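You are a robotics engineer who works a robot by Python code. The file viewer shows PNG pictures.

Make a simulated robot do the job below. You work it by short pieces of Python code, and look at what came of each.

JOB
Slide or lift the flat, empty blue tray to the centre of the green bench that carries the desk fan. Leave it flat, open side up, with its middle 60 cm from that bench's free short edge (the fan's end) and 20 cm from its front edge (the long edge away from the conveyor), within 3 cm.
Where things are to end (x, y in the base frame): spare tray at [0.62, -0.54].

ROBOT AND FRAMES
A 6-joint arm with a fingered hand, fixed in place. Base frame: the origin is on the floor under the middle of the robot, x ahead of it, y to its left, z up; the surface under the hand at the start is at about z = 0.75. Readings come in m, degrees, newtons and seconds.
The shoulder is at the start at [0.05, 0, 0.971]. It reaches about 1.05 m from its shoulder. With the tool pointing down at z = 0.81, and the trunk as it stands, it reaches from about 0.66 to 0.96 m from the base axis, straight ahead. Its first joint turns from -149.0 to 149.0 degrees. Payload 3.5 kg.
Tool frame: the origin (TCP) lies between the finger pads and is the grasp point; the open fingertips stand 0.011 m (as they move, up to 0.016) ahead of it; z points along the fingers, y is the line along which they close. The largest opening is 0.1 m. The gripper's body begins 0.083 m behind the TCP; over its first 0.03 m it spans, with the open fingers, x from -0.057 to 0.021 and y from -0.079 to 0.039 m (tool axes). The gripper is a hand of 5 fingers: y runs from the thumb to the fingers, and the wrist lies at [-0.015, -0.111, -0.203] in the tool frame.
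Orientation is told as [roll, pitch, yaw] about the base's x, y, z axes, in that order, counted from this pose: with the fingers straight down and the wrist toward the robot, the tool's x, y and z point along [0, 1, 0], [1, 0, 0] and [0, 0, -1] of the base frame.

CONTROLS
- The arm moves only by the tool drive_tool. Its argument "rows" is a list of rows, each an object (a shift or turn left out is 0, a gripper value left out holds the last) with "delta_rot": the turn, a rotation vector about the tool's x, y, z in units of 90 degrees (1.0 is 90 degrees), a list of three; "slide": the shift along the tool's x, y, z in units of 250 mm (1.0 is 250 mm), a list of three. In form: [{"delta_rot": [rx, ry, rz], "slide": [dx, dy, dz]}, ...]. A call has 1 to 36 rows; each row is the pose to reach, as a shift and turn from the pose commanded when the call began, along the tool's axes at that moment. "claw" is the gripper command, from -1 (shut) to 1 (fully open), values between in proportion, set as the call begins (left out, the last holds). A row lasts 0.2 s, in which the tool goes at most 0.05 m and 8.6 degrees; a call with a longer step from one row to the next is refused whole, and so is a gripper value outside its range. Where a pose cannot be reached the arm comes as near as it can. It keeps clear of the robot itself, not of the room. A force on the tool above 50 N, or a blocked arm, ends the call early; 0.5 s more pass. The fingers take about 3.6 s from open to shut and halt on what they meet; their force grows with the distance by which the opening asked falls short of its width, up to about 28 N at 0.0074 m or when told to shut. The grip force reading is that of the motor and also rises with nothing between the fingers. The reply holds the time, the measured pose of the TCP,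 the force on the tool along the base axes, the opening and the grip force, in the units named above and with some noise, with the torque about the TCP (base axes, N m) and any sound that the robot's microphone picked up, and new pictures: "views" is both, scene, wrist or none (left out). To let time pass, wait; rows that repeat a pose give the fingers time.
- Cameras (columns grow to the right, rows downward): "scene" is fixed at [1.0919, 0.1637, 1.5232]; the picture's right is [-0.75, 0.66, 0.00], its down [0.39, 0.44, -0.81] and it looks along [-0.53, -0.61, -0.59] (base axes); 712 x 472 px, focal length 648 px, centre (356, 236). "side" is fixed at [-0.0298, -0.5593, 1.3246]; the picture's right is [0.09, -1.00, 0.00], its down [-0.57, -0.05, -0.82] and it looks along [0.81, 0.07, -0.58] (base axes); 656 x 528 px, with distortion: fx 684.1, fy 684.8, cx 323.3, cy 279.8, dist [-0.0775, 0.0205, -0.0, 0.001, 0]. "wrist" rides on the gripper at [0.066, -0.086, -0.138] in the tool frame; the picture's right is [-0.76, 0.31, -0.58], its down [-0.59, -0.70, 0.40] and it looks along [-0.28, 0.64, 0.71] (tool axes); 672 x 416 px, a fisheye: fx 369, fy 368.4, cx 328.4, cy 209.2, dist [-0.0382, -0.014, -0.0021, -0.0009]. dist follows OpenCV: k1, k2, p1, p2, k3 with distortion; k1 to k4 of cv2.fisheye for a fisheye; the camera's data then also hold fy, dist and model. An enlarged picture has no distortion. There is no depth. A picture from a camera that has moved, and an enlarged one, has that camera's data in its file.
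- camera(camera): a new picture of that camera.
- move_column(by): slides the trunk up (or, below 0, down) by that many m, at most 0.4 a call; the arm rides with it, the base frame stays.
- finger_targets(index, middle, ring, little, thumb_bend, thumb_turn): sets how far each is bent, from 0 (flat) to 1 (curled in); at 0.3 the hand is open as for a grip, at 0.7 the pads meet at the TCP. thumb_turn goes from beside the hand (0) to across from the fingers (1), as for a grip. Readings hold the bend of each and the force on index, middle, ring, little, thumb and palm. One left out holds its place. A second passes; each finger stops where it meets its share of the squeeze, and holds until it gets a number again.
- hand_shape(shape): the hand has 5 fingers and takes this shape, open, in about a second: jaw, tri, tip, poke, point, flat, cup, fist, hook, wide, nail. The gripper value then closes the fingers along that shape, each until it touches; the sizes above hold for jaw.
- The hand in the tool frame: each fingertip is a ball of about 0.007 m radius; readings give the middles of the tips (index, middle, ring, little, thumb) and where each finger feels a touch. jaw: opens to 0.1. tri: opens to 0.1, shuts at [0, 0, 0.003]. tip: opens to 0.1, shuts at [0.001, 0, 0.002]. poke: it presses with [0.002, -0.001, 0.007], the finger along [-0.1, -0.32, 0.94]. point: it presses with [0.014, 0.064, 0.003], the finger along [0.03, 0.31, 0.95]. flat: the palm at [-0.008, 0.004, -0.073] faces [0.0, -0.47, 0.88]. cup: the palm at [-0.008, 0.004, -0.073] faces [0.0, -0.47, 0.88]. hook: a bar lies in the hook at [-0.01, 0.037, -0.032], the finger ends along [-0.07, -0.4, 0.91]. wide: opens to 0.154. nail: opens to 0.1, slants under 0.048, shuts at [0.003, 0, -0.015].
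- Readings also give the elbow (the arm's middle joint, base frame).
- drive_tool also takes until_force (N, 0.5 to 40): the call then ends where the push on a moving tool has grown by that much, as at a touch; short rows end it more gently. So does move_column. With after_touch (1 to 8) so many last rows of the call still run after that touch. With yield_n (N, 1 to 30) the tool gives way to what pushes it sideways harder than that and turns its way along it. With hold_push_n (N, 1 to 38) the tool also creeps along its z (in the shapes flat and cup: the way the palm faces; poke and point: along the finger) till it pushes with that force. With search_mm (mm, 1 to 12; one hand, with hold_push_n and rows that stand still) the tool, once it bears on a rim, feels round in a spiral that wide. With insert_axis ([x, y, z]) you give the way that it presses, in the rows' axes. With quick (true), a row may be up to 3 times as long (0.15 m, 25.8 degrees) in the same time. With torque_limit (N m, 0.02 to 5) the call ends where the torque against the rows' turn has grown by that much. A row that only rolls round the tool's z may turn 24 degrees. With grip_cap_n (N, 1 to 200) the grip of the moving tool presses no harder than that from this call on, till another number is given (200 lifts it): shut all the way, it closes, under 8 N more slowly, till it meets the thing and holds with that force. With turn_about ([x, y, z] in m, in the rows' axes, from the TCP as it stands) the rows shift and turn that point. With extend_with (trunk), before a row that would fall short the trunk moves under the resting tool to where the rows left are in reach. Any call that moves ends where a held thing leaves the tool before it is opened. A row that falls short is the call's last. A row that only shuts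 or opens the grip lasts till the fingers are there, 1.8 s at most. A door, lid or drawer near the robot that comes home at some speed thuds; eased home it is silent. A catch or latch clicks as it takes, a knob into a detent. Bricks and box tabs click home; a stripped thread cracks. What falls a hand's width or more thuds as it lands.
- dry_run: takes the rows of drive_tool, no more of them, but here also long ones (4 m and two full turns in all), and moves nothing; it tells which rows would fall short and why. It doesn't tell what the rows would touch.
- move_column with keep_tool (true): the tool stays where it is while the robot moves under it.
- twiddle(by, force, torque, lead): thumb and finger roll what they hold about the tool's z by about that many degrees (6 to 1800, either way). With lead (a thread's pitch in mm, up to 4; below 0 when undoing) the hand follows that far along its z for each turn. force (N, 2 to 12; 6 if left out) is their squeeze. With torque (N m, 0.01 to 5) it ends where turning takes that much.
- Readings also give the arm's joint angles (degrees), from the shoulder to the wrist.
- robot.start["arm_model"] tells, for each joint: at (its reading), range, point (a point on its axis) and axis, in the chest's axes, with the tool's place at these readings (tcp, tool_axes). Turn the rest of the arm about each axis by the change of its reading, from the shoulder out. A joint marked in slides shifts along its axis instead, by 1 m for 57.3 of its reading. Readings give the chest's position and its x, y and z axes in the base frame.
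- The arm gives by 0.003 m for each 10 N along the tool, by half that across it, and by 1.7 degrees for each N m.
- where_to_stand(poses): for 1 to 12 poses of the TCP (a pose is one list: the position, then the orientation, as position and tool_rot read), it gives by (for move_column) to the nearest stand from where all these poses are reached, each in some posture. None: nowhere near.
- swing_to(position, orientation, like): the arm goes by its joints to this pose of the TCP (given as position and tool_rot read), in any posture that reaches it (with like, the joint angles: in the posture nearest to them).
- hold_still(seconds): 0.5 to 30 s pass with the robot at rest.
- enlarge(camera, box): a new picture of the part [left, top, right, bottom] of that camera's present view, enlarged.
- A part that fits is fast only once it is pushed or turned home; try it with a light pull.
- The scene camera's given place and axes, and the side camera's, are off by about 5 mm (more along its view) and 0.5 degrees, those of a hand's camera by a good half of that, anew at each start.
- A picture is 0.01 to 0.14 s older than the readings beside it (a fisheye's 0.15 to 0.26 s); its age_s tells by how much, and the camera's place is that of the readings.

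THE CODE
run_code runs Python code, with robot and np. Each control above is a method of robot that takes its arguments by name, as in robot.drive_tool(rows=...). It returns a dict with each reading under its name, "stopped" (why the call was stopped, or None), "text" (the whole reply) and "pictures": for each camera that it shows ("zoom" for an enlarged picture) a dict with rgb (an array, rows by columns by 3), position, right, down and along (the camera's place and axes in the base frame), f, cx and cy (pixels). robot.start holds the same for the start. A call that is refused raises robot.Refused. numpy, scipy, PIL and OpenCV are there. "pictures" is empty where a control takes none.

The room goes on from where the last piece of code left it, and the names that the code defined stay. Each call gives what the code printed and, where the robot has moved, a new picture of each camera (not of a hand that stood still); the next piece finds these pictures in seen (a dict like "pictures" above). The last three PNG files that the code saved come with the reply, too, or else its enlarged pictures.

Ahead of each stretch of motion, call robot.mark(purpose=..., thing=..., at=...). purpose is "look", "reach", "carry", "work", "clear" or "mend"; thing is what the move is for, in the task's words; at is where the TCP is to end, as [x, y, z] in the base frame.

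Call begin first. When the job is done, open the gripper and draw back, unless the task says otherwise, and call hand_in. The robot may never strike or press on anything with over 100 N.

Request:
begin()

```text
The code runs in /workdir/runs/start0.
t: 0.0
position: [0.422, -0.4528, 1.0514]
tool_rot: [0.0, -0.2, 0.0]
contact_force: [0.4, -0.1, -0.5]
ft_torque: [0.02, 0.01, 0.01]
gripper_width: 0.0998
grasp_force: 0.2
shape: jaw
bend: [0.3, 0.3, 0.3, 0.3, 0.3, 0.98]
finger forces: [0.0, 0.0, 0.1, 0.0, 0.1, 0.0]
fingertips: [[0.0062, 0.0546, 0.0007], [-0.0108, 0.057, 0.0036], [-0.0277, 0.0574, 0.0001], [-0.0423, 0.0534, -0.0207], [-0.0002, -0.0583, 0.0031]]
joint angles: [60.7, 117.8, 0.0, 7.2, 31.9, -96.5, -50.9]
elbow: [0.2678, -0.3912, 1.2081]
trunk travel left (down, up): [-0.466, 0.244]
chest position: [-0.0011, -0.0012, 0.9709]
chest axes: [[1.0, 0.0, 0.0012], [0.0, 1.0, 0.0004], [-0.0012, -0.0004, 1.0]]
at 0 s; pictures: scene, wrist, side
```

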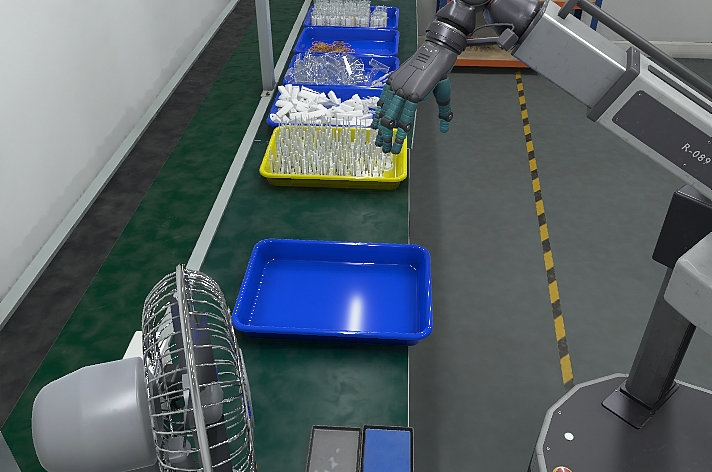

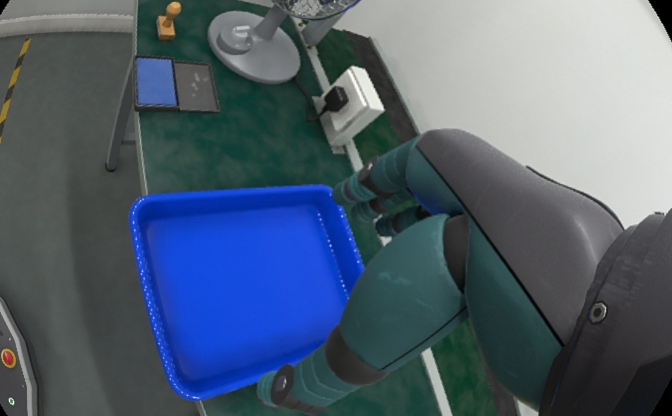

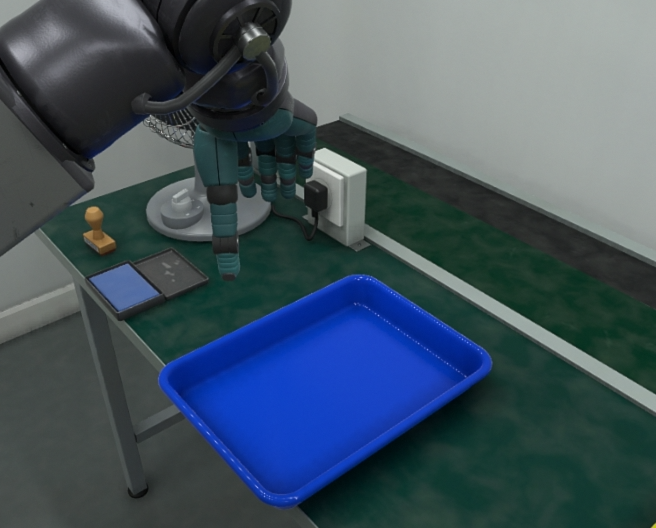

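```python
import cv2, json
from PIL import Image
S=robot.start
print(S.keys())
for k,p in S['pictures'].items():
    print(k,{a:(b if a!='rgb' else b.shape) for a,b in p.items()})
    Image.fromarray(p['rgb']).resize((p['rgb'].shape[1]*2,p['rgb'].shape[0]*2),Image.LANCZOS).save(f'{k}0.png')
print(S['arm_model'])
print(S['text'])
```

```text
dict_keys(['stopped', 'text', 't', 'position', 'tool_rot', 'contact_force', 'ft_torque', 'gripper_width', 'grasp_force', 'shape', 'bend', 'finger forces', 'fingertips', 'joint angles', 'elbow', 'trunk travel left (down, up)', 'chest position', 'chest axes', 'pictures', 'arm_model'])
scene {'position': array([1.0919, 0.1637, 1.5232]), 'right': array([-0.754 ,  0.6569,  0.    ]), 'down': array([ 0.3851,  0.442 , -0.8102]), 'along': array([-0.5322, -0.6108, -0.5862]), 'f': 648.4, 'cx': 356.0, 'cy': 236.0, 'age_s': 0.118, 'rgb': (472, 712, 3)}
wrist {'position': array([ 0.3339, -0.3864,  1.1892]), 'right': array([ 0.3071, -0.7566,  0.5773]), 'down': array([-0.7029, -0.5892, -0.3985]), 'along': array([ 0.6416, -0.2835, -0.7127]), 'f': 369.0, 'cx': 328.4, 'cy': 209.2, 'fy': 368.4, 'dist': array([-0.0382, -0.014 , -0.0021, -0.0009]), 'model': 'fisheye', 'age_s': 0.236, 'rgb': (416, 672, 3)}
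side {'position': array([-0.0298, -0.5593,  1.3246]), 'right': array([ 0.0917, -0.9958,  0.    ]), 'down': array([-0.5748, -0.0529, -0.8166]), 'along': array([ 0.8132,  0.0749, -0.5772]), 'f': 684.1, 'cx': 323.3, 'cy': 279.8, 'fy': 684.8, 'dist': array([-0.0775,  0.0205, -0.    ,  0.001 ,  0.    ]), 'model': 'radial', 'age_s': 0.103, 'rgb': (528, 656, 3)}
{'at': [60.69, 117.83, 0.0, 7.2, 31.87, -96.46, -50.91], 'range': [[-147.0, 147.0], [38.0, 138.0], [0.0, 0.0], [0.0, 19.0], [-164.0, 164.0], [-115.0, 115.0], [-172.0, 172.0]], 'point': [[0.051, 0.0003, -0.1298], [0.0512, 0.0004, 0.0002], [0.2072, -0.2772, 0.1682], [0.2704, -0.3895, 0.2362], [0.2704, -0.3895, 0.2362], [0.3137, -0.4666, 0.2829], [0.3528, -0.4666, 0.2309]], 'axis': [[-0.0012, -0.0004, -1.0], [-0.872, -0.4895, 0.0013], [0.0, 0.0, 0.0], [0.4334, -0.771, 0.4666], [0.4334, -0.771, 0.4666], [-0.6205, -0.6308, -0.4659], [0.6007, -0.0003, -0.7995]], 'slides': [False, False, False, True, False, False, False], 'tcp': [0.4247, -0.4517, 0.0798], 'tool_axes': [[-0.0001, 1.0, -0.0004], [1.0, 0.0001, -0.0015], [-0.0015, -0.0004, -1.0]]}
t: 0.0
position: [0.422, -0.4528, 1.0514]
tool_rot: [0.0, -0.2, 0.0]
contact_force: [0.4, -0.1, -0.5]
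ft_torque: [0.02, 0.01, 0.01]
gripper_width: 0.0998
grasp_force: 0.2
shape: jaw
bend: [0.3, 0.3, 0.3, 0.3, 0.3, 0.98]
finger forces: [0.0, 0.0, 0.1, 0.0, 0.1, 0.0]
fingertips: [[0.0062, 0.0546, 0.0007], [-0.0108, 0.057, 0.0036], [-0.0277, 0.0574, 0.0001], [-0.0423, 0.0534, -0.0207], [-0.0002, -0.0583, 0.0031]]
joint angles: [60.7, 117.8, 0.0, 7.2, 31.9, -96.5, -50.9]
elbow: [0.2678, -0.3912, 1.2081]
trunk travel left (down, up): [-0.466, 0.244]
chest position: [-0.0011, -0.0012, 0.9709]
chest axes: [[1.0, 0.0, 0.0012], [0.0, 1.0, 0.0004], [-0.0012, -0.0004, 1.0]]
at 0 s; pictures: scene0.png, wrist0.png, side0.png
```

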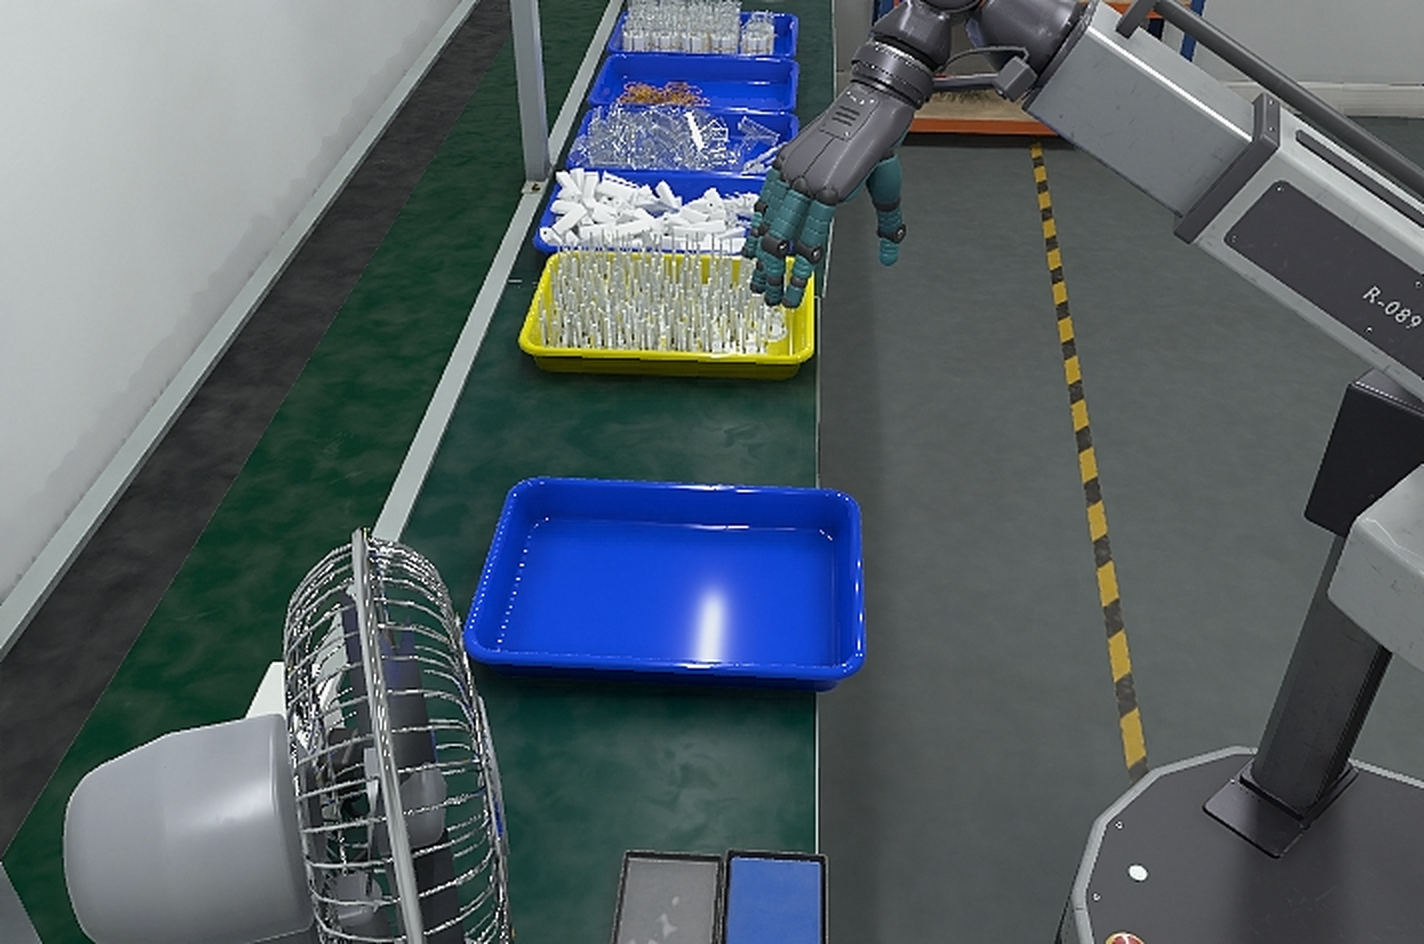

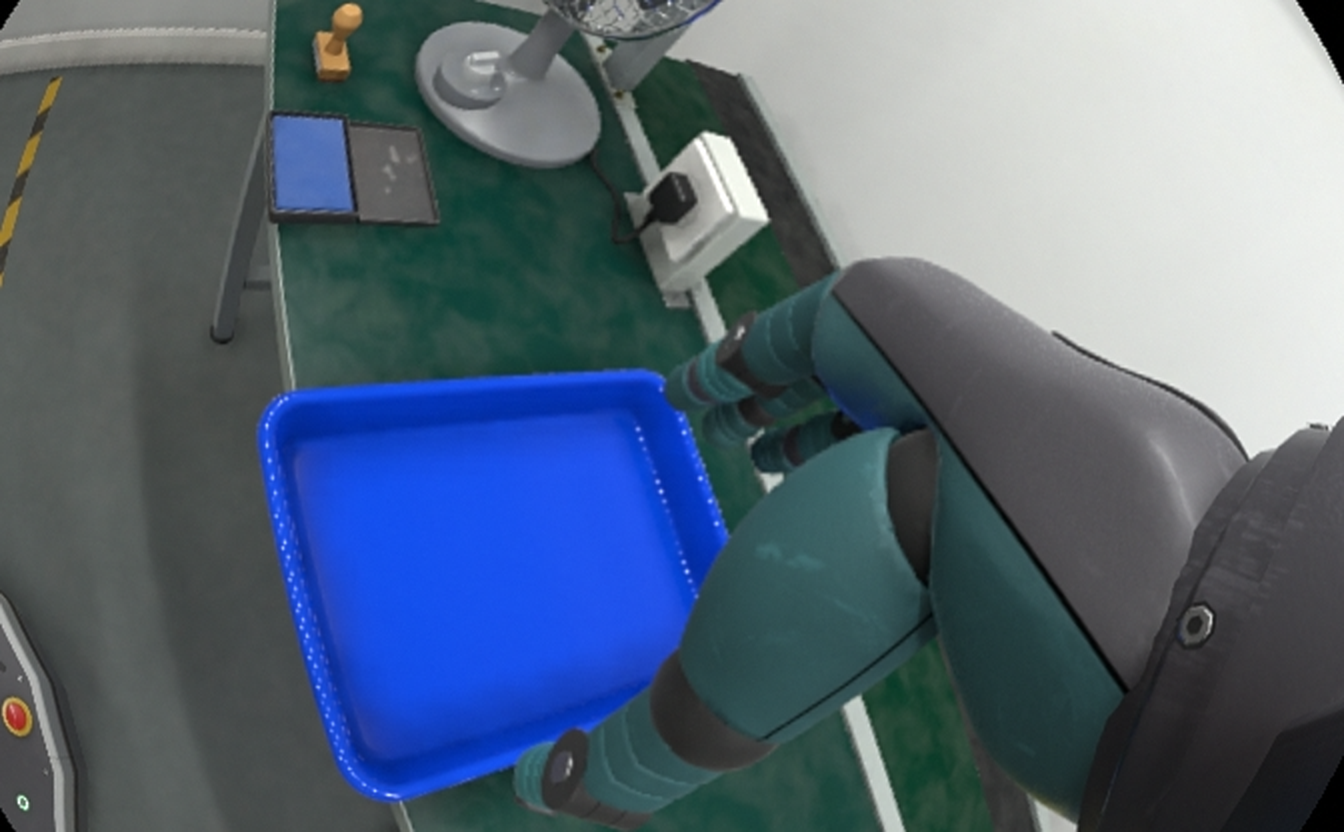

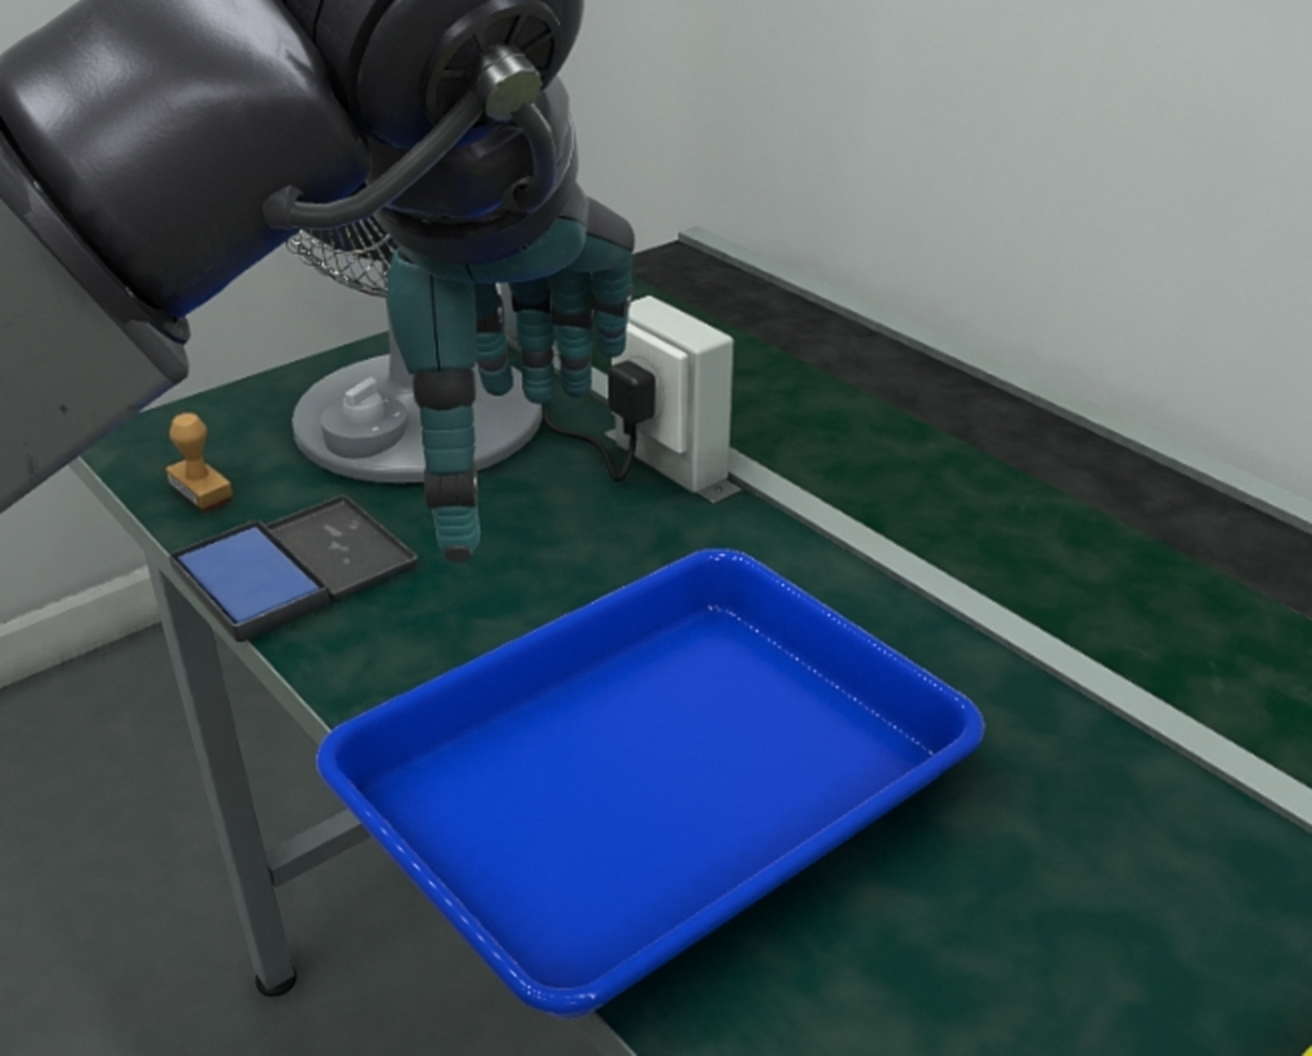

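```python
def Rc(p): return np.array([p['right'],p['down'],p['along']])
def proj(p,X):
    X=np.atleast_2d(np.array(X,float)); c=(X-p['position'])@Rc(p).T
    x=c[:,0]/c[:,2]; y=c[:,1]/c[:,2]
    fy=p.get('fy',p['f']); m=p.get('model')
    if m=='fisheye':
        r=np.hypot(c[:,0],c[:,1]); th=np.arctan2(r,c[:,2]); k=p['dist']
        td=th*(1+k[0]*th**2+k[1]*th**4+k[2]*th**6+k[3]*th**8)
        x=td*c[:,0]/np.maximum(r,1e-9); y=td*c[:,1]/np.maximum(r,1e-9)
    elif m=='radial':
        k1,k2,p1,p2,k3=p['dist']; r2=x*x+y*y; s=1+k1*r2+k2*r2**2+k3*r2**3
        x,y=x*s+2*p1*x*y+p2*(r2+2*x*x), y*s+p1*(r2+2*y*y)+2*p2*x*y
    return np.stack([p['f']*x+p['cx'],fy*y+p['cy']],1)
def ray(p,uv):
    uv=np.array(uv,float).reshape(-1,1,2)
    K=np.array([[p['f'],0,p['cx']],[0,p.get('fy',p['f']),p['cy']],[0,0,1]]); m=p.get('model')
    if m=='fisheye': n=cv2.fisheye.undistortPoints(uv,K,np.array(p['dist']))
    elif m=='radial': n=cv2.undistortPoints(uv,K,np.array(p['dist']))
    else: n=cv2.undistortPoints(uv,K,None)
    n=n.reshape(-1,2); d=np.c_[n,np.ones(len(n))]@Rc(p)
    return d/np.linalg.norm(d,axis=1,keepdims=True)
def onz(p,uv,z):
    d=ray(p,uv); t=(z-p['position'][2])/d[:,2]
    return p['position']+d*t[:,None]
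def tri(obs):
    A=np.zeros((3,3));b=np.zeros(3)
    for p,uv in obs:
        d=ray(p,uv)[0]; M=np.eye(3)-np.outer(d,d); A+=M;b+=M@p['position']
    X=np.linalg.solve(A,b)
    return X,[np.round(proj(p,X)[0]-uv,1) for p,uv in obs]
def rect(p,z,x0=0.1,x1=1.2,y0=-1.0,y1=0.2,res=0.001):
    xs=np.arange(x0,x1,res); ys=np.arange(y1,y0,-res)
    X,Y=np.meshgrid(xs,ys)
    uv=proj(p,np.c_[X.ravel(),Y.ravel(),np.full(X.size,z)]).astype(np.float32).reshape(*X.shape,2)
    im=cv2.remap(p['rgb'],uv[...,0],uv[...,1],cv2.INTER_CUBIC).copy()
    for x in np.arange(np.ceil(x0*10)/10,x1,0.1):
        c=int(round((x-x0)/res)); cv2.line(im,(c,0),(c,im.shape[0]),(255,255,0),1); cv2.putText(im,f'{x:.1f}',(c+2,12),0,0.45,(255,0,0),1)
    for y in np.arange(np.ceil(y0*10)/10,y1,0.1):
        r=int(round((y1-y)/res)); cv2.line(im,(0,r),(im.shape[1],r),(255,255,0),1); cv2.putText(im,f'{y:.1f}',(2,r-2),0,0.45,(255,0,0),1)
    cv2.circle(im,(int((0.62-x0)/res),int((y1+0.54)/res)),5,(255,0,0),-1)
    return im
P=S['pictures']; sc,wr,sd=P['scene'],P['wrist'],P['side']
for n,o in {'pad corner FR':[(sc,(413.5,426.5)),(wr,(135,107)),(sd,(119,313.5))],
 'pad lid':[(sc,(312,426)),(wr,(220,110.5)),(sd,(208,278))],
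 'tray front-fanside':[(sc,(428,331)),(wr,(135,203)),(sd,(164,376))],
 'tray back-fanside':[(sc,(238,324)),(wr,(328,188)),(sd,(359,277))],
 'tray front-far':[(sc,(425,249)),(wr,(182,393)),(sd,(282,501))],
 }.items(): print(n,*tri(o))
for k,p in P.items(): Image.fromarray(rect(p,0.75)).save(f'r_{k}.png')
```

```text
pad corner FR [ 0.64574694 -0.22344541  0.76843456] [array([ 0.6, -0.5]), array([ 3.2, -1.4]), array([-2.2,  2.8])]
pad lid [ 0.74969632 -0.32133237  0.76043964] [array([1.5, 0.4]), array([ 2.5, -1.2]), array([-0.2,  1.8])]
tray front-fanside [ 0.5139039  -0.32520666  0.79431651] [array([-0.1,  0.3]), array([2.6, 1.7]), array([-3.3, -0.1])]
tray back-fanside [ 0.73173276 -0.53595474  0.79090394] [array([1.7, 1.9]), array([3.8, 0.4]), array([-1.4,  0.5])]
tray front-far [ 0.36004302 -0.48049934  0.79280506] [array([-0.1,  0.5]), array([4. , 1.6]), array([-4.6,  0.9])]
at 0 s; pictures: r_scene.png, r_wrist.png, r_side.png
```

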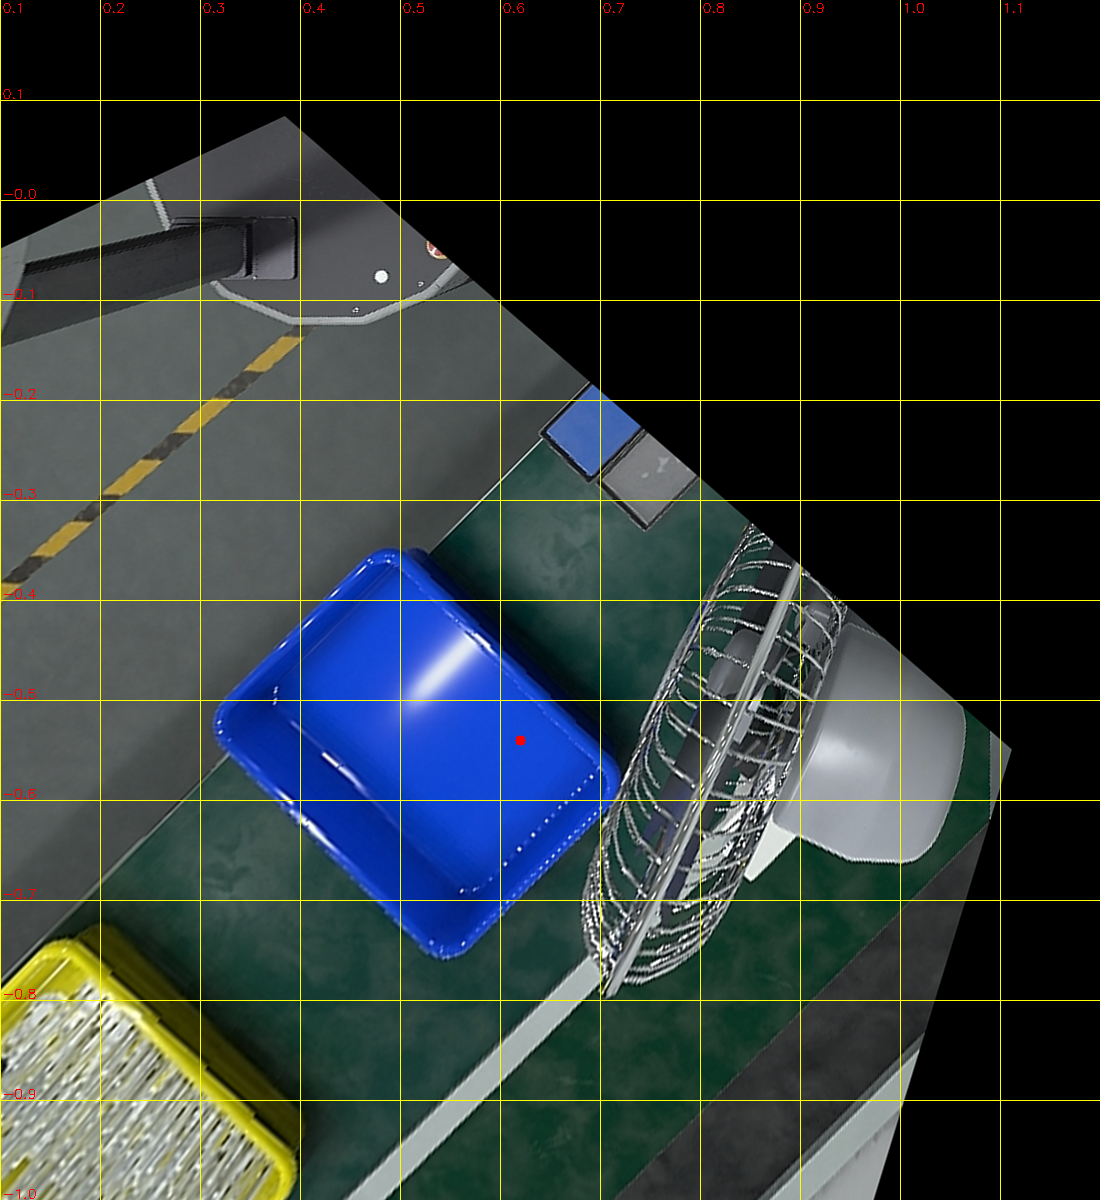

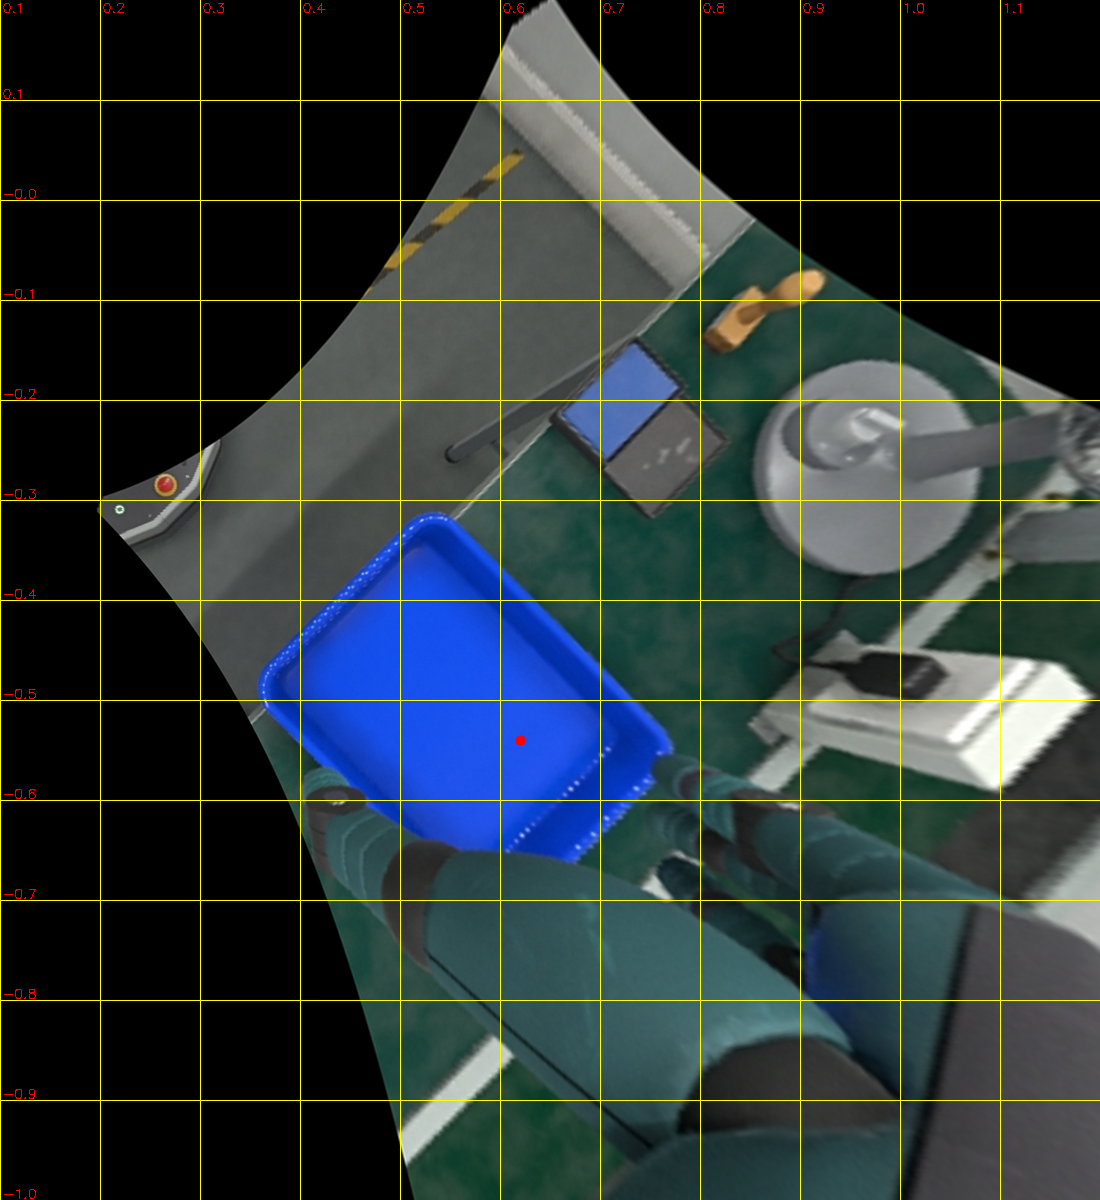

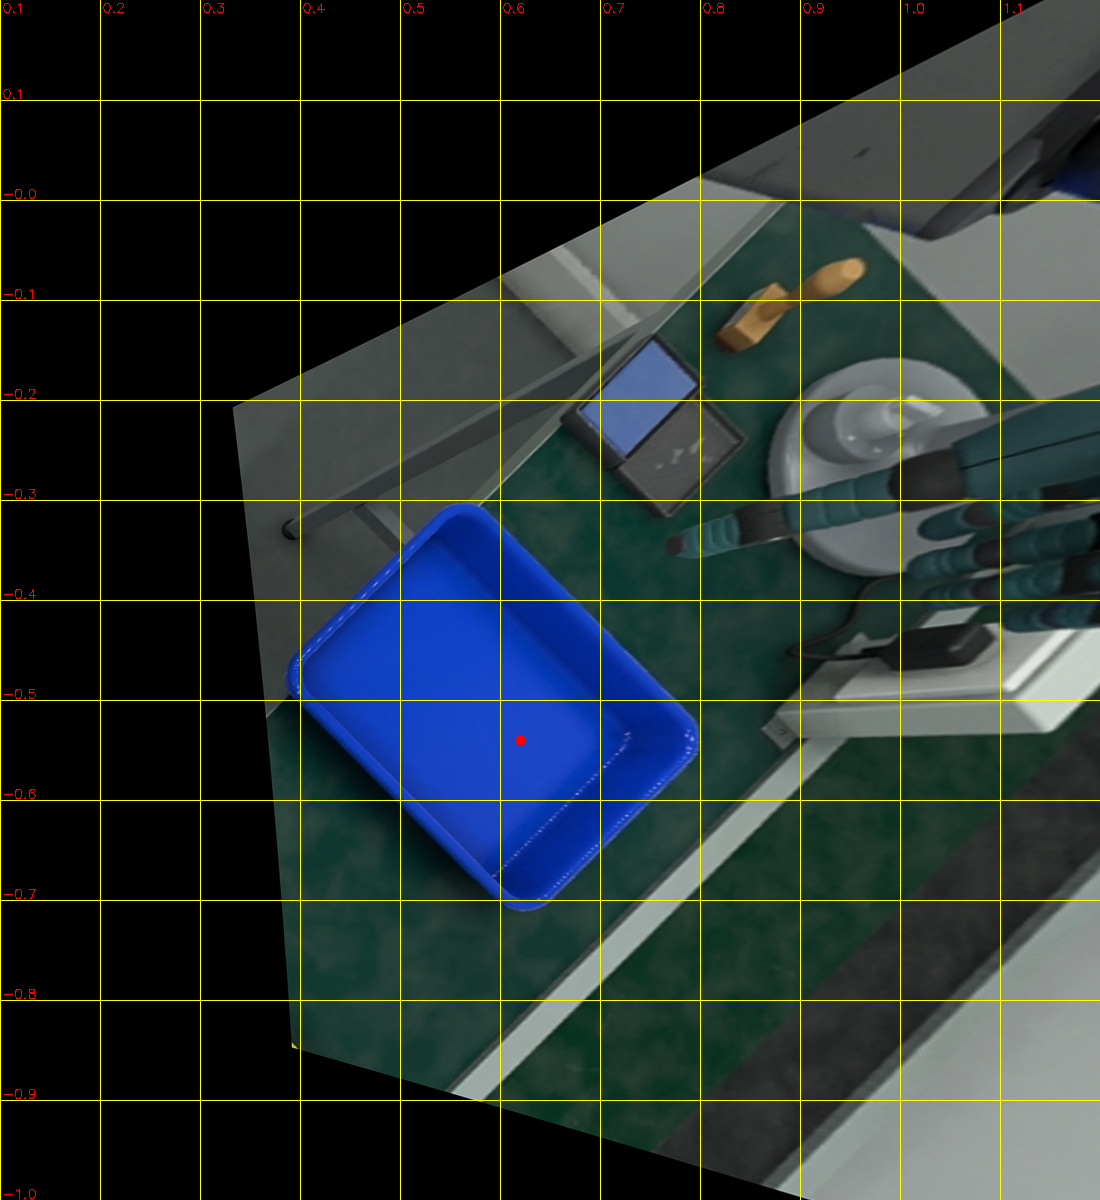

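```python
z1=robot.enlarge(camera='side',box=[140,330,340,528])['pictures']['zoom']
z2=robot.enlarge(camera='scene',box=[330,225,450,360])['pictures']['zoom']
z3=robot.enlarge(camera='scene',box=[215,215,455,375])['pictures']['zoom']
for z in (z1,z2,z3): print({a:(b if a!='rgb' else b.shape) for a,b in z.items()})
```

```text
{'position': array([-0.0298, -0.5593,  1.3246]), 'right': array([ 0.0917, -0.9958,  0.    ]), 'down': array([-0.5748, -0.0529, -0.8166]), 'along': array([ 0.8132,  0.0749, -0.5772]), 'f': 1788.3, 'cx': 549.5, 'cy': -131.3, 'age_s': 0.103, 'rgb': (527, 656, 3)}
{'position': array([1.0919, 0.1637, 1.5232]), 'right': array([-0.754 ,  0.6569,  0.    ]), 'down': array([ 0.3851,  0.442 , -0.8102]), 'along': array([-0.5322, -0.6108, -0.5862]), 'f': 2267.0, 'cx': 237.1, 'cy': 38.5, 'age_s': 0.118, 'rgb': (472, 712, 3)}
{'position': array([1.0919, 0.1637, 1.5232]), 'right': array([-0.754 ,  0.6569,  0.    ]), 'down': array([ 0.3851,  0.442 , -0.8102]), 'along': array([-0.5322, -0.6108, -0.5862]), 'f': 1912.8, 'cx': 417.9, 'cy': 62.0, 'age_s': 0.118, 'rgb': (472, 712, 3)}
at 0 s; pictures: 002_zoom.png, 003_zoom.png, 004_zoom.png
```

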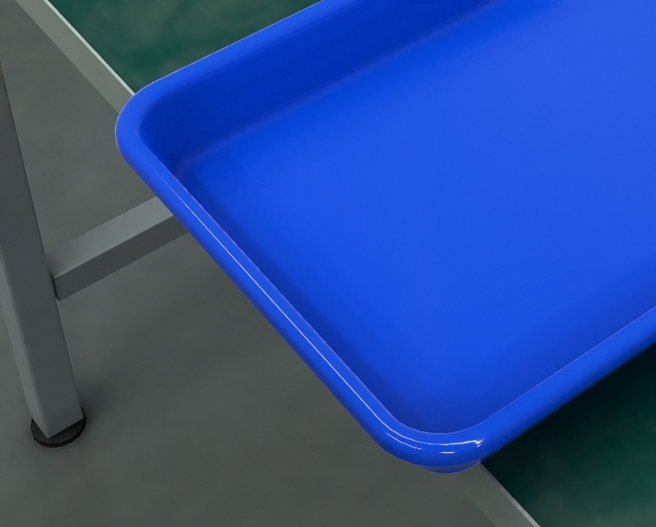

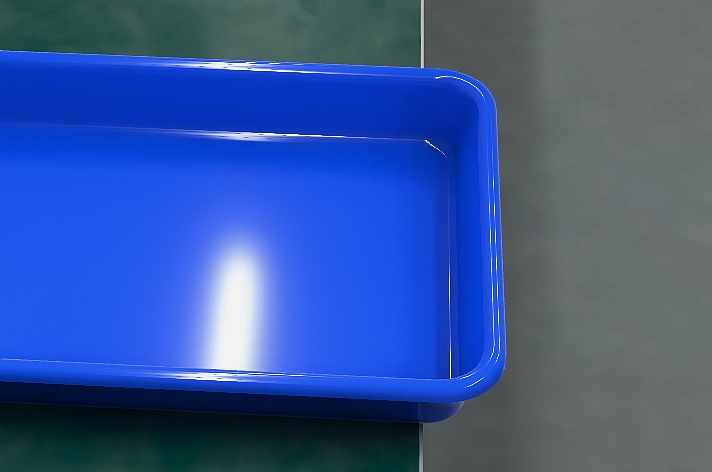

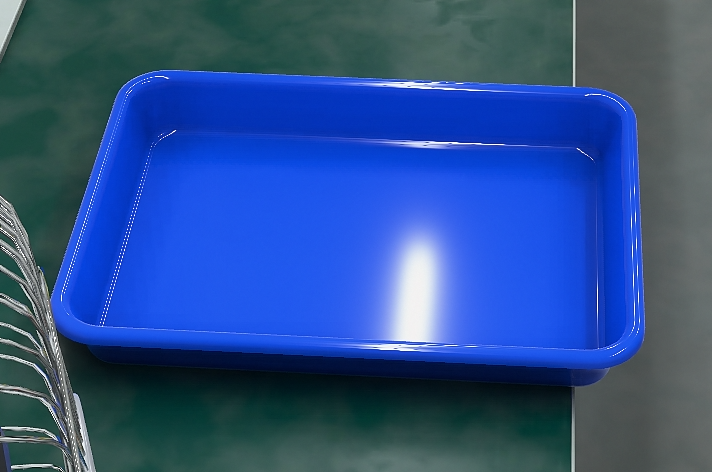

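```python
from scipy.optimize import least_squares
from scipy.spatial.transform import Rotation as Rot
def bluecont(p,seed):
    im=p['rgb'].astype(int); m=((im[...,2]-np.maximum(im[...,0],im[...,1]))>45).astype(np.uint8)
    m=cv2.morphologyEx(m,cv2.MORPH_CLOSE,np.ones((5,5),np.uint8))
    n,l=cv2.connectedComponents(m); u=proj(p,seed)[0].astype(int)
    m=(l==l[u[1],u[0]]).astype(np.uint8)
    c=max(cv2.findContours(m,cv2.RETR_EXTERNAL,cv2.CHAIN_APPROX_NONE)[0],key=len)[:,0].astype(float)
    return c
def sdf(Q,cx,cy,a,L,W,r=0.03):
    d=Q[:,:2]-[cx,cy]; u=d@[np.cos(a),np.sin(a)]; v=d@[-np.sin(a),np.cos(a)]
    q=np.c_[abs(u)-L/2+r,abs(v)-W/2+r]
    return np.linalg.norm(np.maximum(q,0),axis=1)+np.minimum(q.max(1),0)-r
C={k:bluecont(p,[0.55,-0.55,0.76]) for k,p in P.items()}
C['scene']=C['scene'][C['scene'][:,1]<325]
nearpts=np.array([[100,346],[250,352.5],[400,359.5],[580,368]])
for z in (0.785,0.795,0.805):
  for k,p in P.items():
    Q=onz(p,C[k]+0.5,z)
    if k=='scene': Q=np.r_[Q,np.repeat(onz(z3,nearpts,z-0.004),30,0)]
    r=least_squares(lambda x:sdf(Q,*x),[0.548,-0.51,-0.78,0.35,0.26,0.03],loss='cauchy',f_scale=0.002)
    print(z,k,np.round(r.x,4),np.degrees(r.x[2]).round(1))
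# bench edges
for k,pts in {'scene':[(408.5,200),(408.5,420)],'side':[(42,229),(318,527)],'wrist':[(137,20),(147.5,192)]}.items():
    E=onz(P[k],pts,0.75)[:,:2]; d=(E[1]-E[0]);d/=np.linalg.norm(d); n=np.array([-d[1],d[0]])
    print(k,E.round(3),np.degrees(np.arctan2(d[1],d[0])).round(1),'goal from front',(np.array([0.62,-0.54])-E[0])@n)
E=onz(sd,[(75,204),(190,167)],0.75)[:,:2]; d=(E[1]-E[0]);d/=np.linalg.norm(d); n=np.array([-d[1],d[0]]);print(E,d,(np.array([0.62,-0.54])-E[0])@n)
# fingertip check
def Rtool(rpy):
    return Rot.from_euler('xyz',rpy,degrees=True).as_matrix()@np.array([[0,1,0],[1,0,0],[0,0,-1.]]).T
T=np.array(S['position'])+np.array(S['fingertips'])@Rtool(S['tool_rot']).T
for k,p in P.items(): print(k,(proj(p,T)*2).round(0).tolist())
```

```text
0.785 scene [ 0.5421 -0.5194 -0.7829  0.3322  0.2505  0.0315] -44.9
0.785 wrist [ 0.5458 -0.5087 -0.7837  0.3292  0.2456  0.0315] -44.9
0.785 side [ 0.5539 -0.5106 -0.788   0.3319  0.251   0.0321] -45.1
0.795 scene [ 0.5495 -0.5102 -0.7829  0.3277  0.247   0.0311] -44.9
0.795 wrist [ 0.5406 -0.5057 -0.7836  0.3211  0.2395  0.0307] -44.9
0.795 side [ 0.5431 -0.5115 -0.788   0.3258  0.2464  0.0315] -45.1
0.805 scene [ 0.5569 -0.5009 -0.783   0.3232  0.2436  0.0307] -44.9
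0.805 wrist [ 0.5354 -0.5027 -0.7835  0.3129  0.2334  0.0299] -44.9
0.805 side [ 0.5323 -0.5124 -0.788   0.3196  0.2417  0.031 ] -45.1
scene [[ 0.214 -0.668]
 [ 0.633 -0.246]] 45.2 goal from front -0.19791094245967203
side [[ 0.882 -0.009]
 [ 0.366 -0.518]] -135.4 goal from front 0.1943208892353619
wrist [[ 0.807 -0.069]
 [ 0.558 -0.318]] -135.0 goal from front 0.20098159665200346
[[ 0.96846766 -0.03088665]
 [ 1.12785889 -0.19680336]] [ 0.69278329 -0.72114584] -0.6040012203643059
scene [[796.0, 307.0], [778.0, 304.0], [762.0, 292.0], [754.0, 259.0], [891.0, 263.0]]
wrist [[691.0, 384.0], [730.0, 418.0], [779.0, 445.0], [860.0, 458.0], [552.0, 776.0]]
side [[491.0, 386.0], [532.0, 391.0], [571.0, 385.0], [604.0, 346.0], [451.0, 543.0]]
at 0 s; pictures: none, as the robot has not moved
```

```python
u=np.array([1,-1,0])/np.sqrt(2); v=np.array([1,1,0])/np.sqrt(2)
c0=np.array([0.545,-0.511,0]); goal=np.array([0.621,-0.540,0])
for n,px,z in [('rim outer',(503,300),0.792),('rim inner',(480,300),0.795),('floor crease',(458,300),0.754),('bottom outer',(463,405),0.755)]:
    X=onz(z2,px,z)[0]; print(n,round((X-c0)@u,4),round((X-c0)@v,4))
G=c0-0.158*u-0.04*v+[0,0,0.785]; G2=G+goal-c0
print(G,G2)
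print(robot.where_to_stand(poses=[list(G)+[0,0,-45],list(G2)+[0,0,-45],list(G+[0,0,0.05])+[0,0,-45],list(G2+[0,0,0.15]-0.08*u)+[0,0,-45]])['text'])
def mkrows(p0,R0,poses):
    return [{'slide':(R0.T@(np.array(p)-p0)/0.25).tolist(),'delta_rot':(Rot.from_matrix(R0.T@R).as_rotvec()/(np.pi/2)).tolist()} for p,R in poses]
p0=np.array(S['position']);R0=Rtool(S['tool_rot']);RG=Rtool([0,0,-45])
print(robot.dry_run(rows=mkrows(p0,R0,[([G[0],G[1],1.04],RG),([G[0],G[1],0.985],RG),([G2[0],G2[1],0.985],RG),(G,RG)]))['text'])
```

```text
rim outer -0.1615 0.0582
rim inner -0.1503 0.0623
floor crease -0.1427 0.0179
bottom outer -0.1443 0.092
[ 0.40499286 -0.4275614   0.785     ] [ 0.48099286 -0.4565614   0.785     ]
by: -0.2
would fall short: row 4 (row 4: joint 3 at its end (1 is at the shoulder); short by 0.081 m and 0.0 degrees; the last pose is in reach with the trunk moved by -0.2 m; with extend_with the robot looks for a place from which the rows are in reach)
fingertips at the last pose, as now bent (base frame): [[0.448, -0.462, 0.785], [0.438, -0.475, 0.781], [0.426, -0.487, 0.785], [0.412, -0.495, 0.806], [0.364, -0.386, 0.782]]
at 0 s; pictures: scene, wrist, side
```

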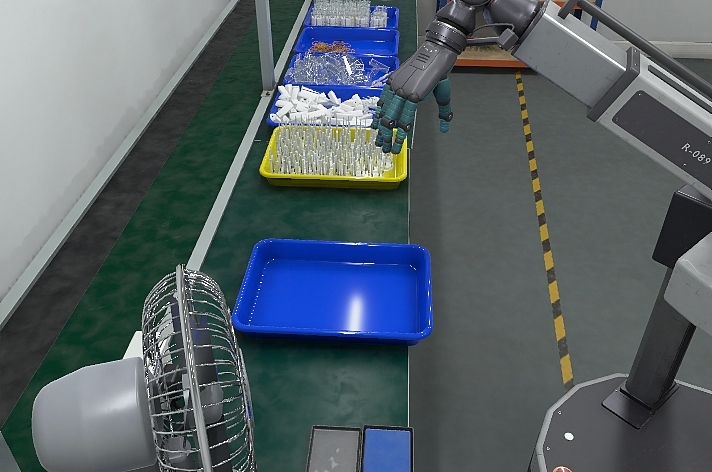

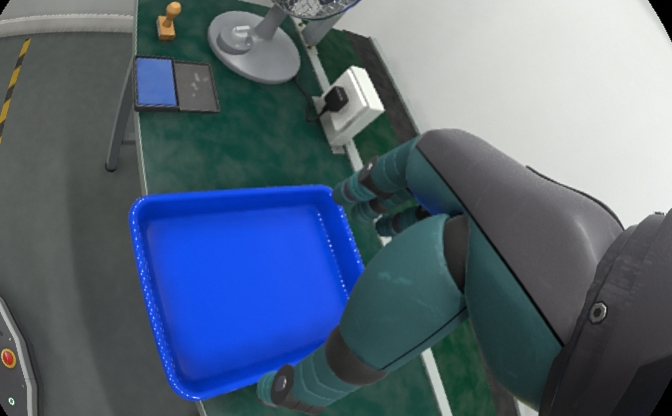

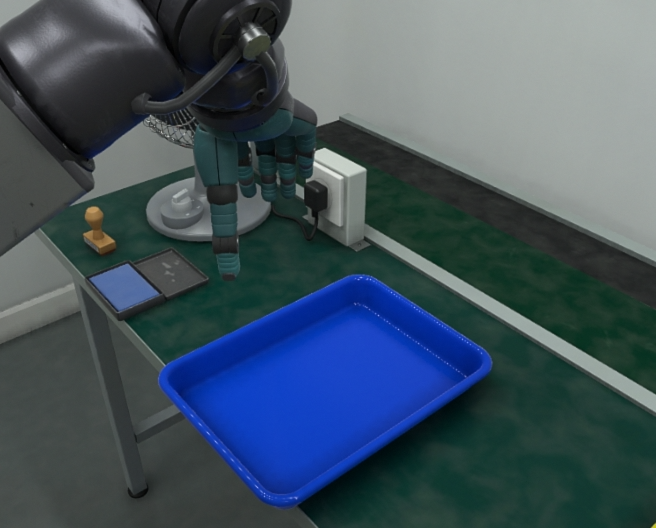

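```python
G=c0-0.157*u-0.04*v+[0,0,0.785]
robot.mark(purpose='reach',thing='blue tray',at=G.round(3).tolist())
r=robot.move_column(by=-0.2)
print(r['text'])
```

```text
t: 3.0
position: [0.4209, -0.4531, 0.8528]
tool_rot: [0.0, -0.2, 0.0]
contact_force: [0.3, 0.4, 0.1]
ft_torque: [-0.01, -0.01, 0.01]
gripper_width: 0.0998
grasp_force: 0.1
shape: jaw
bend: [0.3, 0.3, 0.3, 0.3, 0.3, 0.98]
finger forces: [0.0, 0.1, 0.1, 0.0, 0.1, 0.1]
fingertips: [[0.0062, 0.0546, 0.0007], [-0.0108, 0.057, 0.0036], [-0.0277, 0.0574, 0.0001], [-0.0423, 0.0534, -0.0207], [-0.0002, -0.0583, 0.0031]]
joint angles: [60.8, 117.8, 0.0, 7.2, 31.9, -96.4, -51.0]
elbow: [0.2671, -0.39, 1.0064]
trunk travel left (down, up): [-0.266, 0.444]
chest position: [-0.0016, -0.001, 0.7723]
chest axes: [[1.0, 0.0, 0.0012], [0.0, 1.0, 0.0004], [-0.0012, -0.0004, 1.0]]
at 3 s; pictures: scene, wrist, side
```

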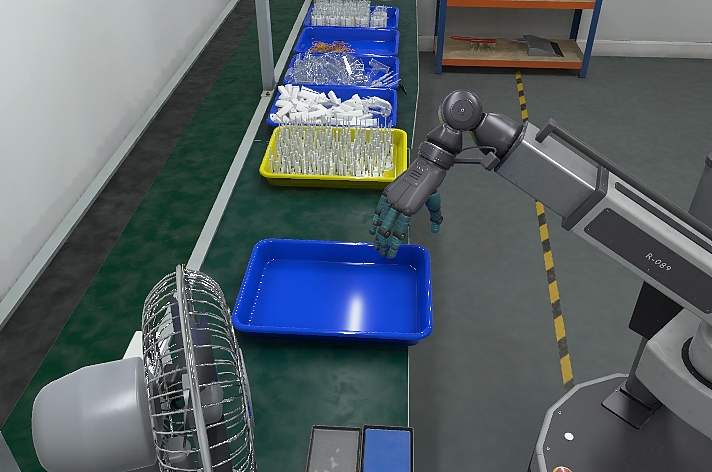

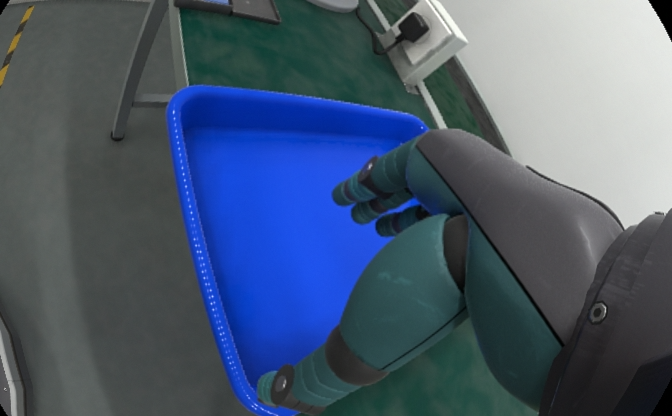

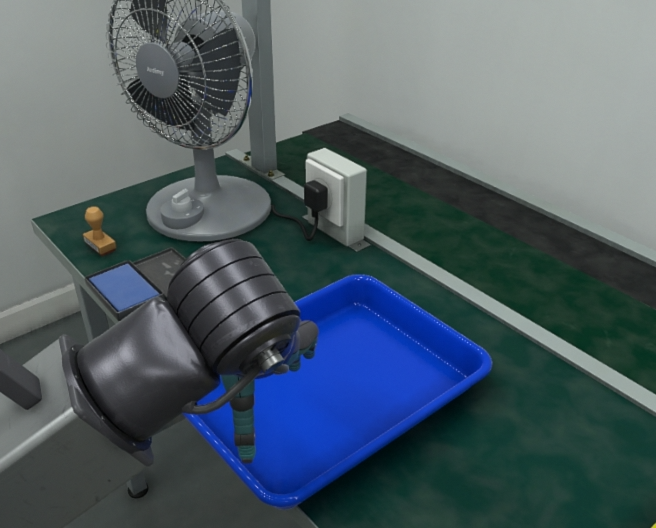

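```python
w1=seen['wrist']; C1=bluecont(w1,[0.55,-0.45,0.76])
f=lambda x: np.r_[sdf(onz(wr,C['wrist']+.5,x[6]),*x[:6]),sdf(onz(w1,C1+.5,x[6]),*x[:6])]
rr=least_squares(f,[0.543,-0.507,-0.785,0.326,0.245,0.031,0.79],loss='cauchy',f_scale=0.001);print(rr.x.round(4))
x=rr.x; print('front outer u rel c0',(np.r_[x[:2],0]-c0)@u-x[3]/2)
K=onz(seen['side'],(33,219.5),0.75)[0]; print('bench corner',K, 'goal by words',K-0.6*v+0.2*u)
p0=np.array(r['position']);R0=Rtool(r['tool_rot'])
sm=lambda t:(lambda s:s*s*(3-2*s))(np.clip(t,0,1))
N=13;poses=[]
for i in range(1,N+1):
    a=sm(i/9); b=sm((i/N)**1.6)
    p=p0+(G-p0)*[a,a,b]; poses.append((p,Rtool([0,-0.2*(1-a),-45*a])))
    print(i,p.round(3),round(-45*a,1))
rows=mkrows(p0,R0,poses)
print(robot.dry_run(rows=rows+mkrows(p0,R0,[(G+goal-c0,RG)]))['text'])
```

```text
[ 0.5438 -0.5077 -0.7879  0.3258  0.2434  0.0333  0.789 ]
front outer u rel c0 -0.166088018176971
bench corner [0.91048006 0.02064418 0.75      ] goal by words [ 0.62763734 -0.54504124  0.75      ]
1 [ 0.42  -0.452  0.853] -1.5
2 [ 0.419 -0.45   0.852] -5.7
3 [ 0.417 -0.447  0.851] -11.7
4 [ 0.415 -0.443  0.849] -18.8
5 [ 0.412 -0.439  0.845] -26.2
6 [ 0.41  -0.435  0.839] -33.3
7 [ 0.408 -0.431  0.832] -39.3
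8 [ 0.406 -0.429  0.823] -43.5
9 [ 0.406 -0.428  0.813] -45.0
10 [ 0.406 -0.428  0.803] -45.0
11 [ 0.406 -0.428  0.794] -45.0
12 [ 0.406 -0.428  0.788] -45.0
13 [ 0.406 -0.428  0.785] -45.0
every row is in reach
fingertips at the last pose, as now bent (base frame): [[0.527, -0.491, 0.783], [0.516, -0.504, 0.779], [0.504, -0.516, 0.783], [0.491, -0.524, 0.804], [0.443, -0.415, 0.78]]
at 3 s; pictures: scene, wrist, side
```

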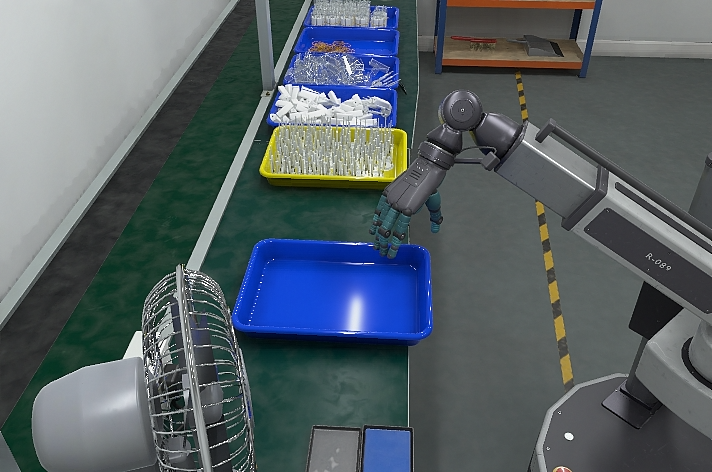

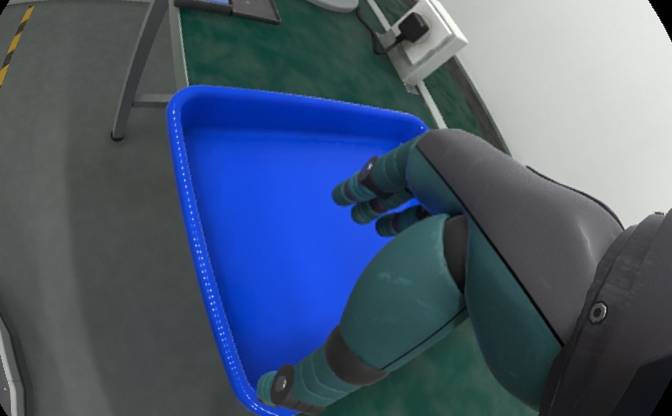

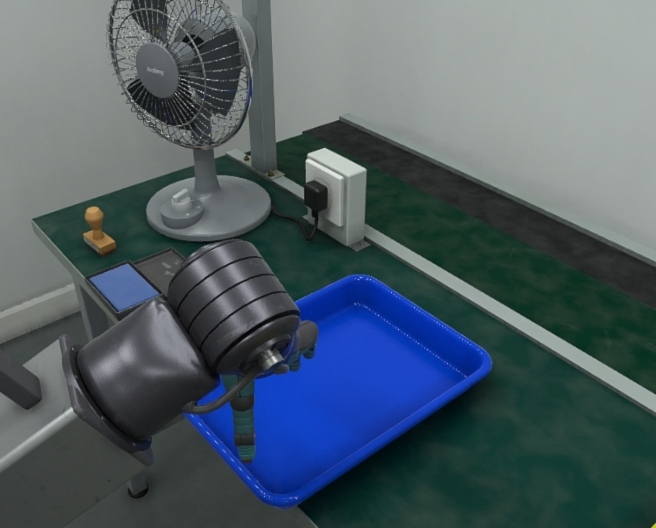

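```python
G=c0-0.158*u-0.04*v+[0,0,0.783]
poses=[]
for i in range(1,N+1):
    a=sm(i/9); b=sm((i/N)**1.6)
    poses.append((p0+(G-p0)*[a,a,b],Rtool([0,-0.2*(1-a),-45*a])))
robot.mark(purpose='reach',thing='blue tray',at=G.round(3).tolist())
r=robot.drive_tool(rows=mkrows(p0,R0,poses),claw=-0.1)
print(r['text'])
zz=robot.enlarge(camera='scene',box=[350,200,490,350])
```

```text
t: 5.8
position: [0.4059, -0.4272, 0.7822]
tool_rot: [0.0, -0.2, -45.1]
contact_force: [-0.2, 0.0, -0.9]
ft_torque: [0.0, 0.02, -0.04]
gripper_width: 0.0456
grasp_force: 0.1
shape: jaw
bend: [0.52, 0.52, 0.52, 0.52, 0.52, 1.0]
finger forces: [0.1, 0.1, 0.0, 0.1, 0.0, 0.1]
fingertips: [[0.006, 0.0289, 0.0043], [-0.0105, 0.029, 0.0035], [-0.0269, 0.0298, 0.0017], [-0.0423, 0.032, -0.0112], [-0.0003, -0.0305, 0.0023]]
joint angles: [53.1, 115.3, 0.0, 0.9, 4.9, -78.6, -7.5]
elbow: [0.265, -0.2836, 0.9413]
joints allow a turn about the tool's z of: [90.0, -50.0]
trunk travel left (down, up): [-0.266, 0.444]
chest position: [-0.0016, -0.0008, 0.7723]
chest axes: [[1.0, 0.0, 0.0012], [0.0, 1.0, 0.0002], [-0.0012, -0.0002, 1.0]]
at 6 s; pictures: scene, wrist, side, 013_zoom.png
```

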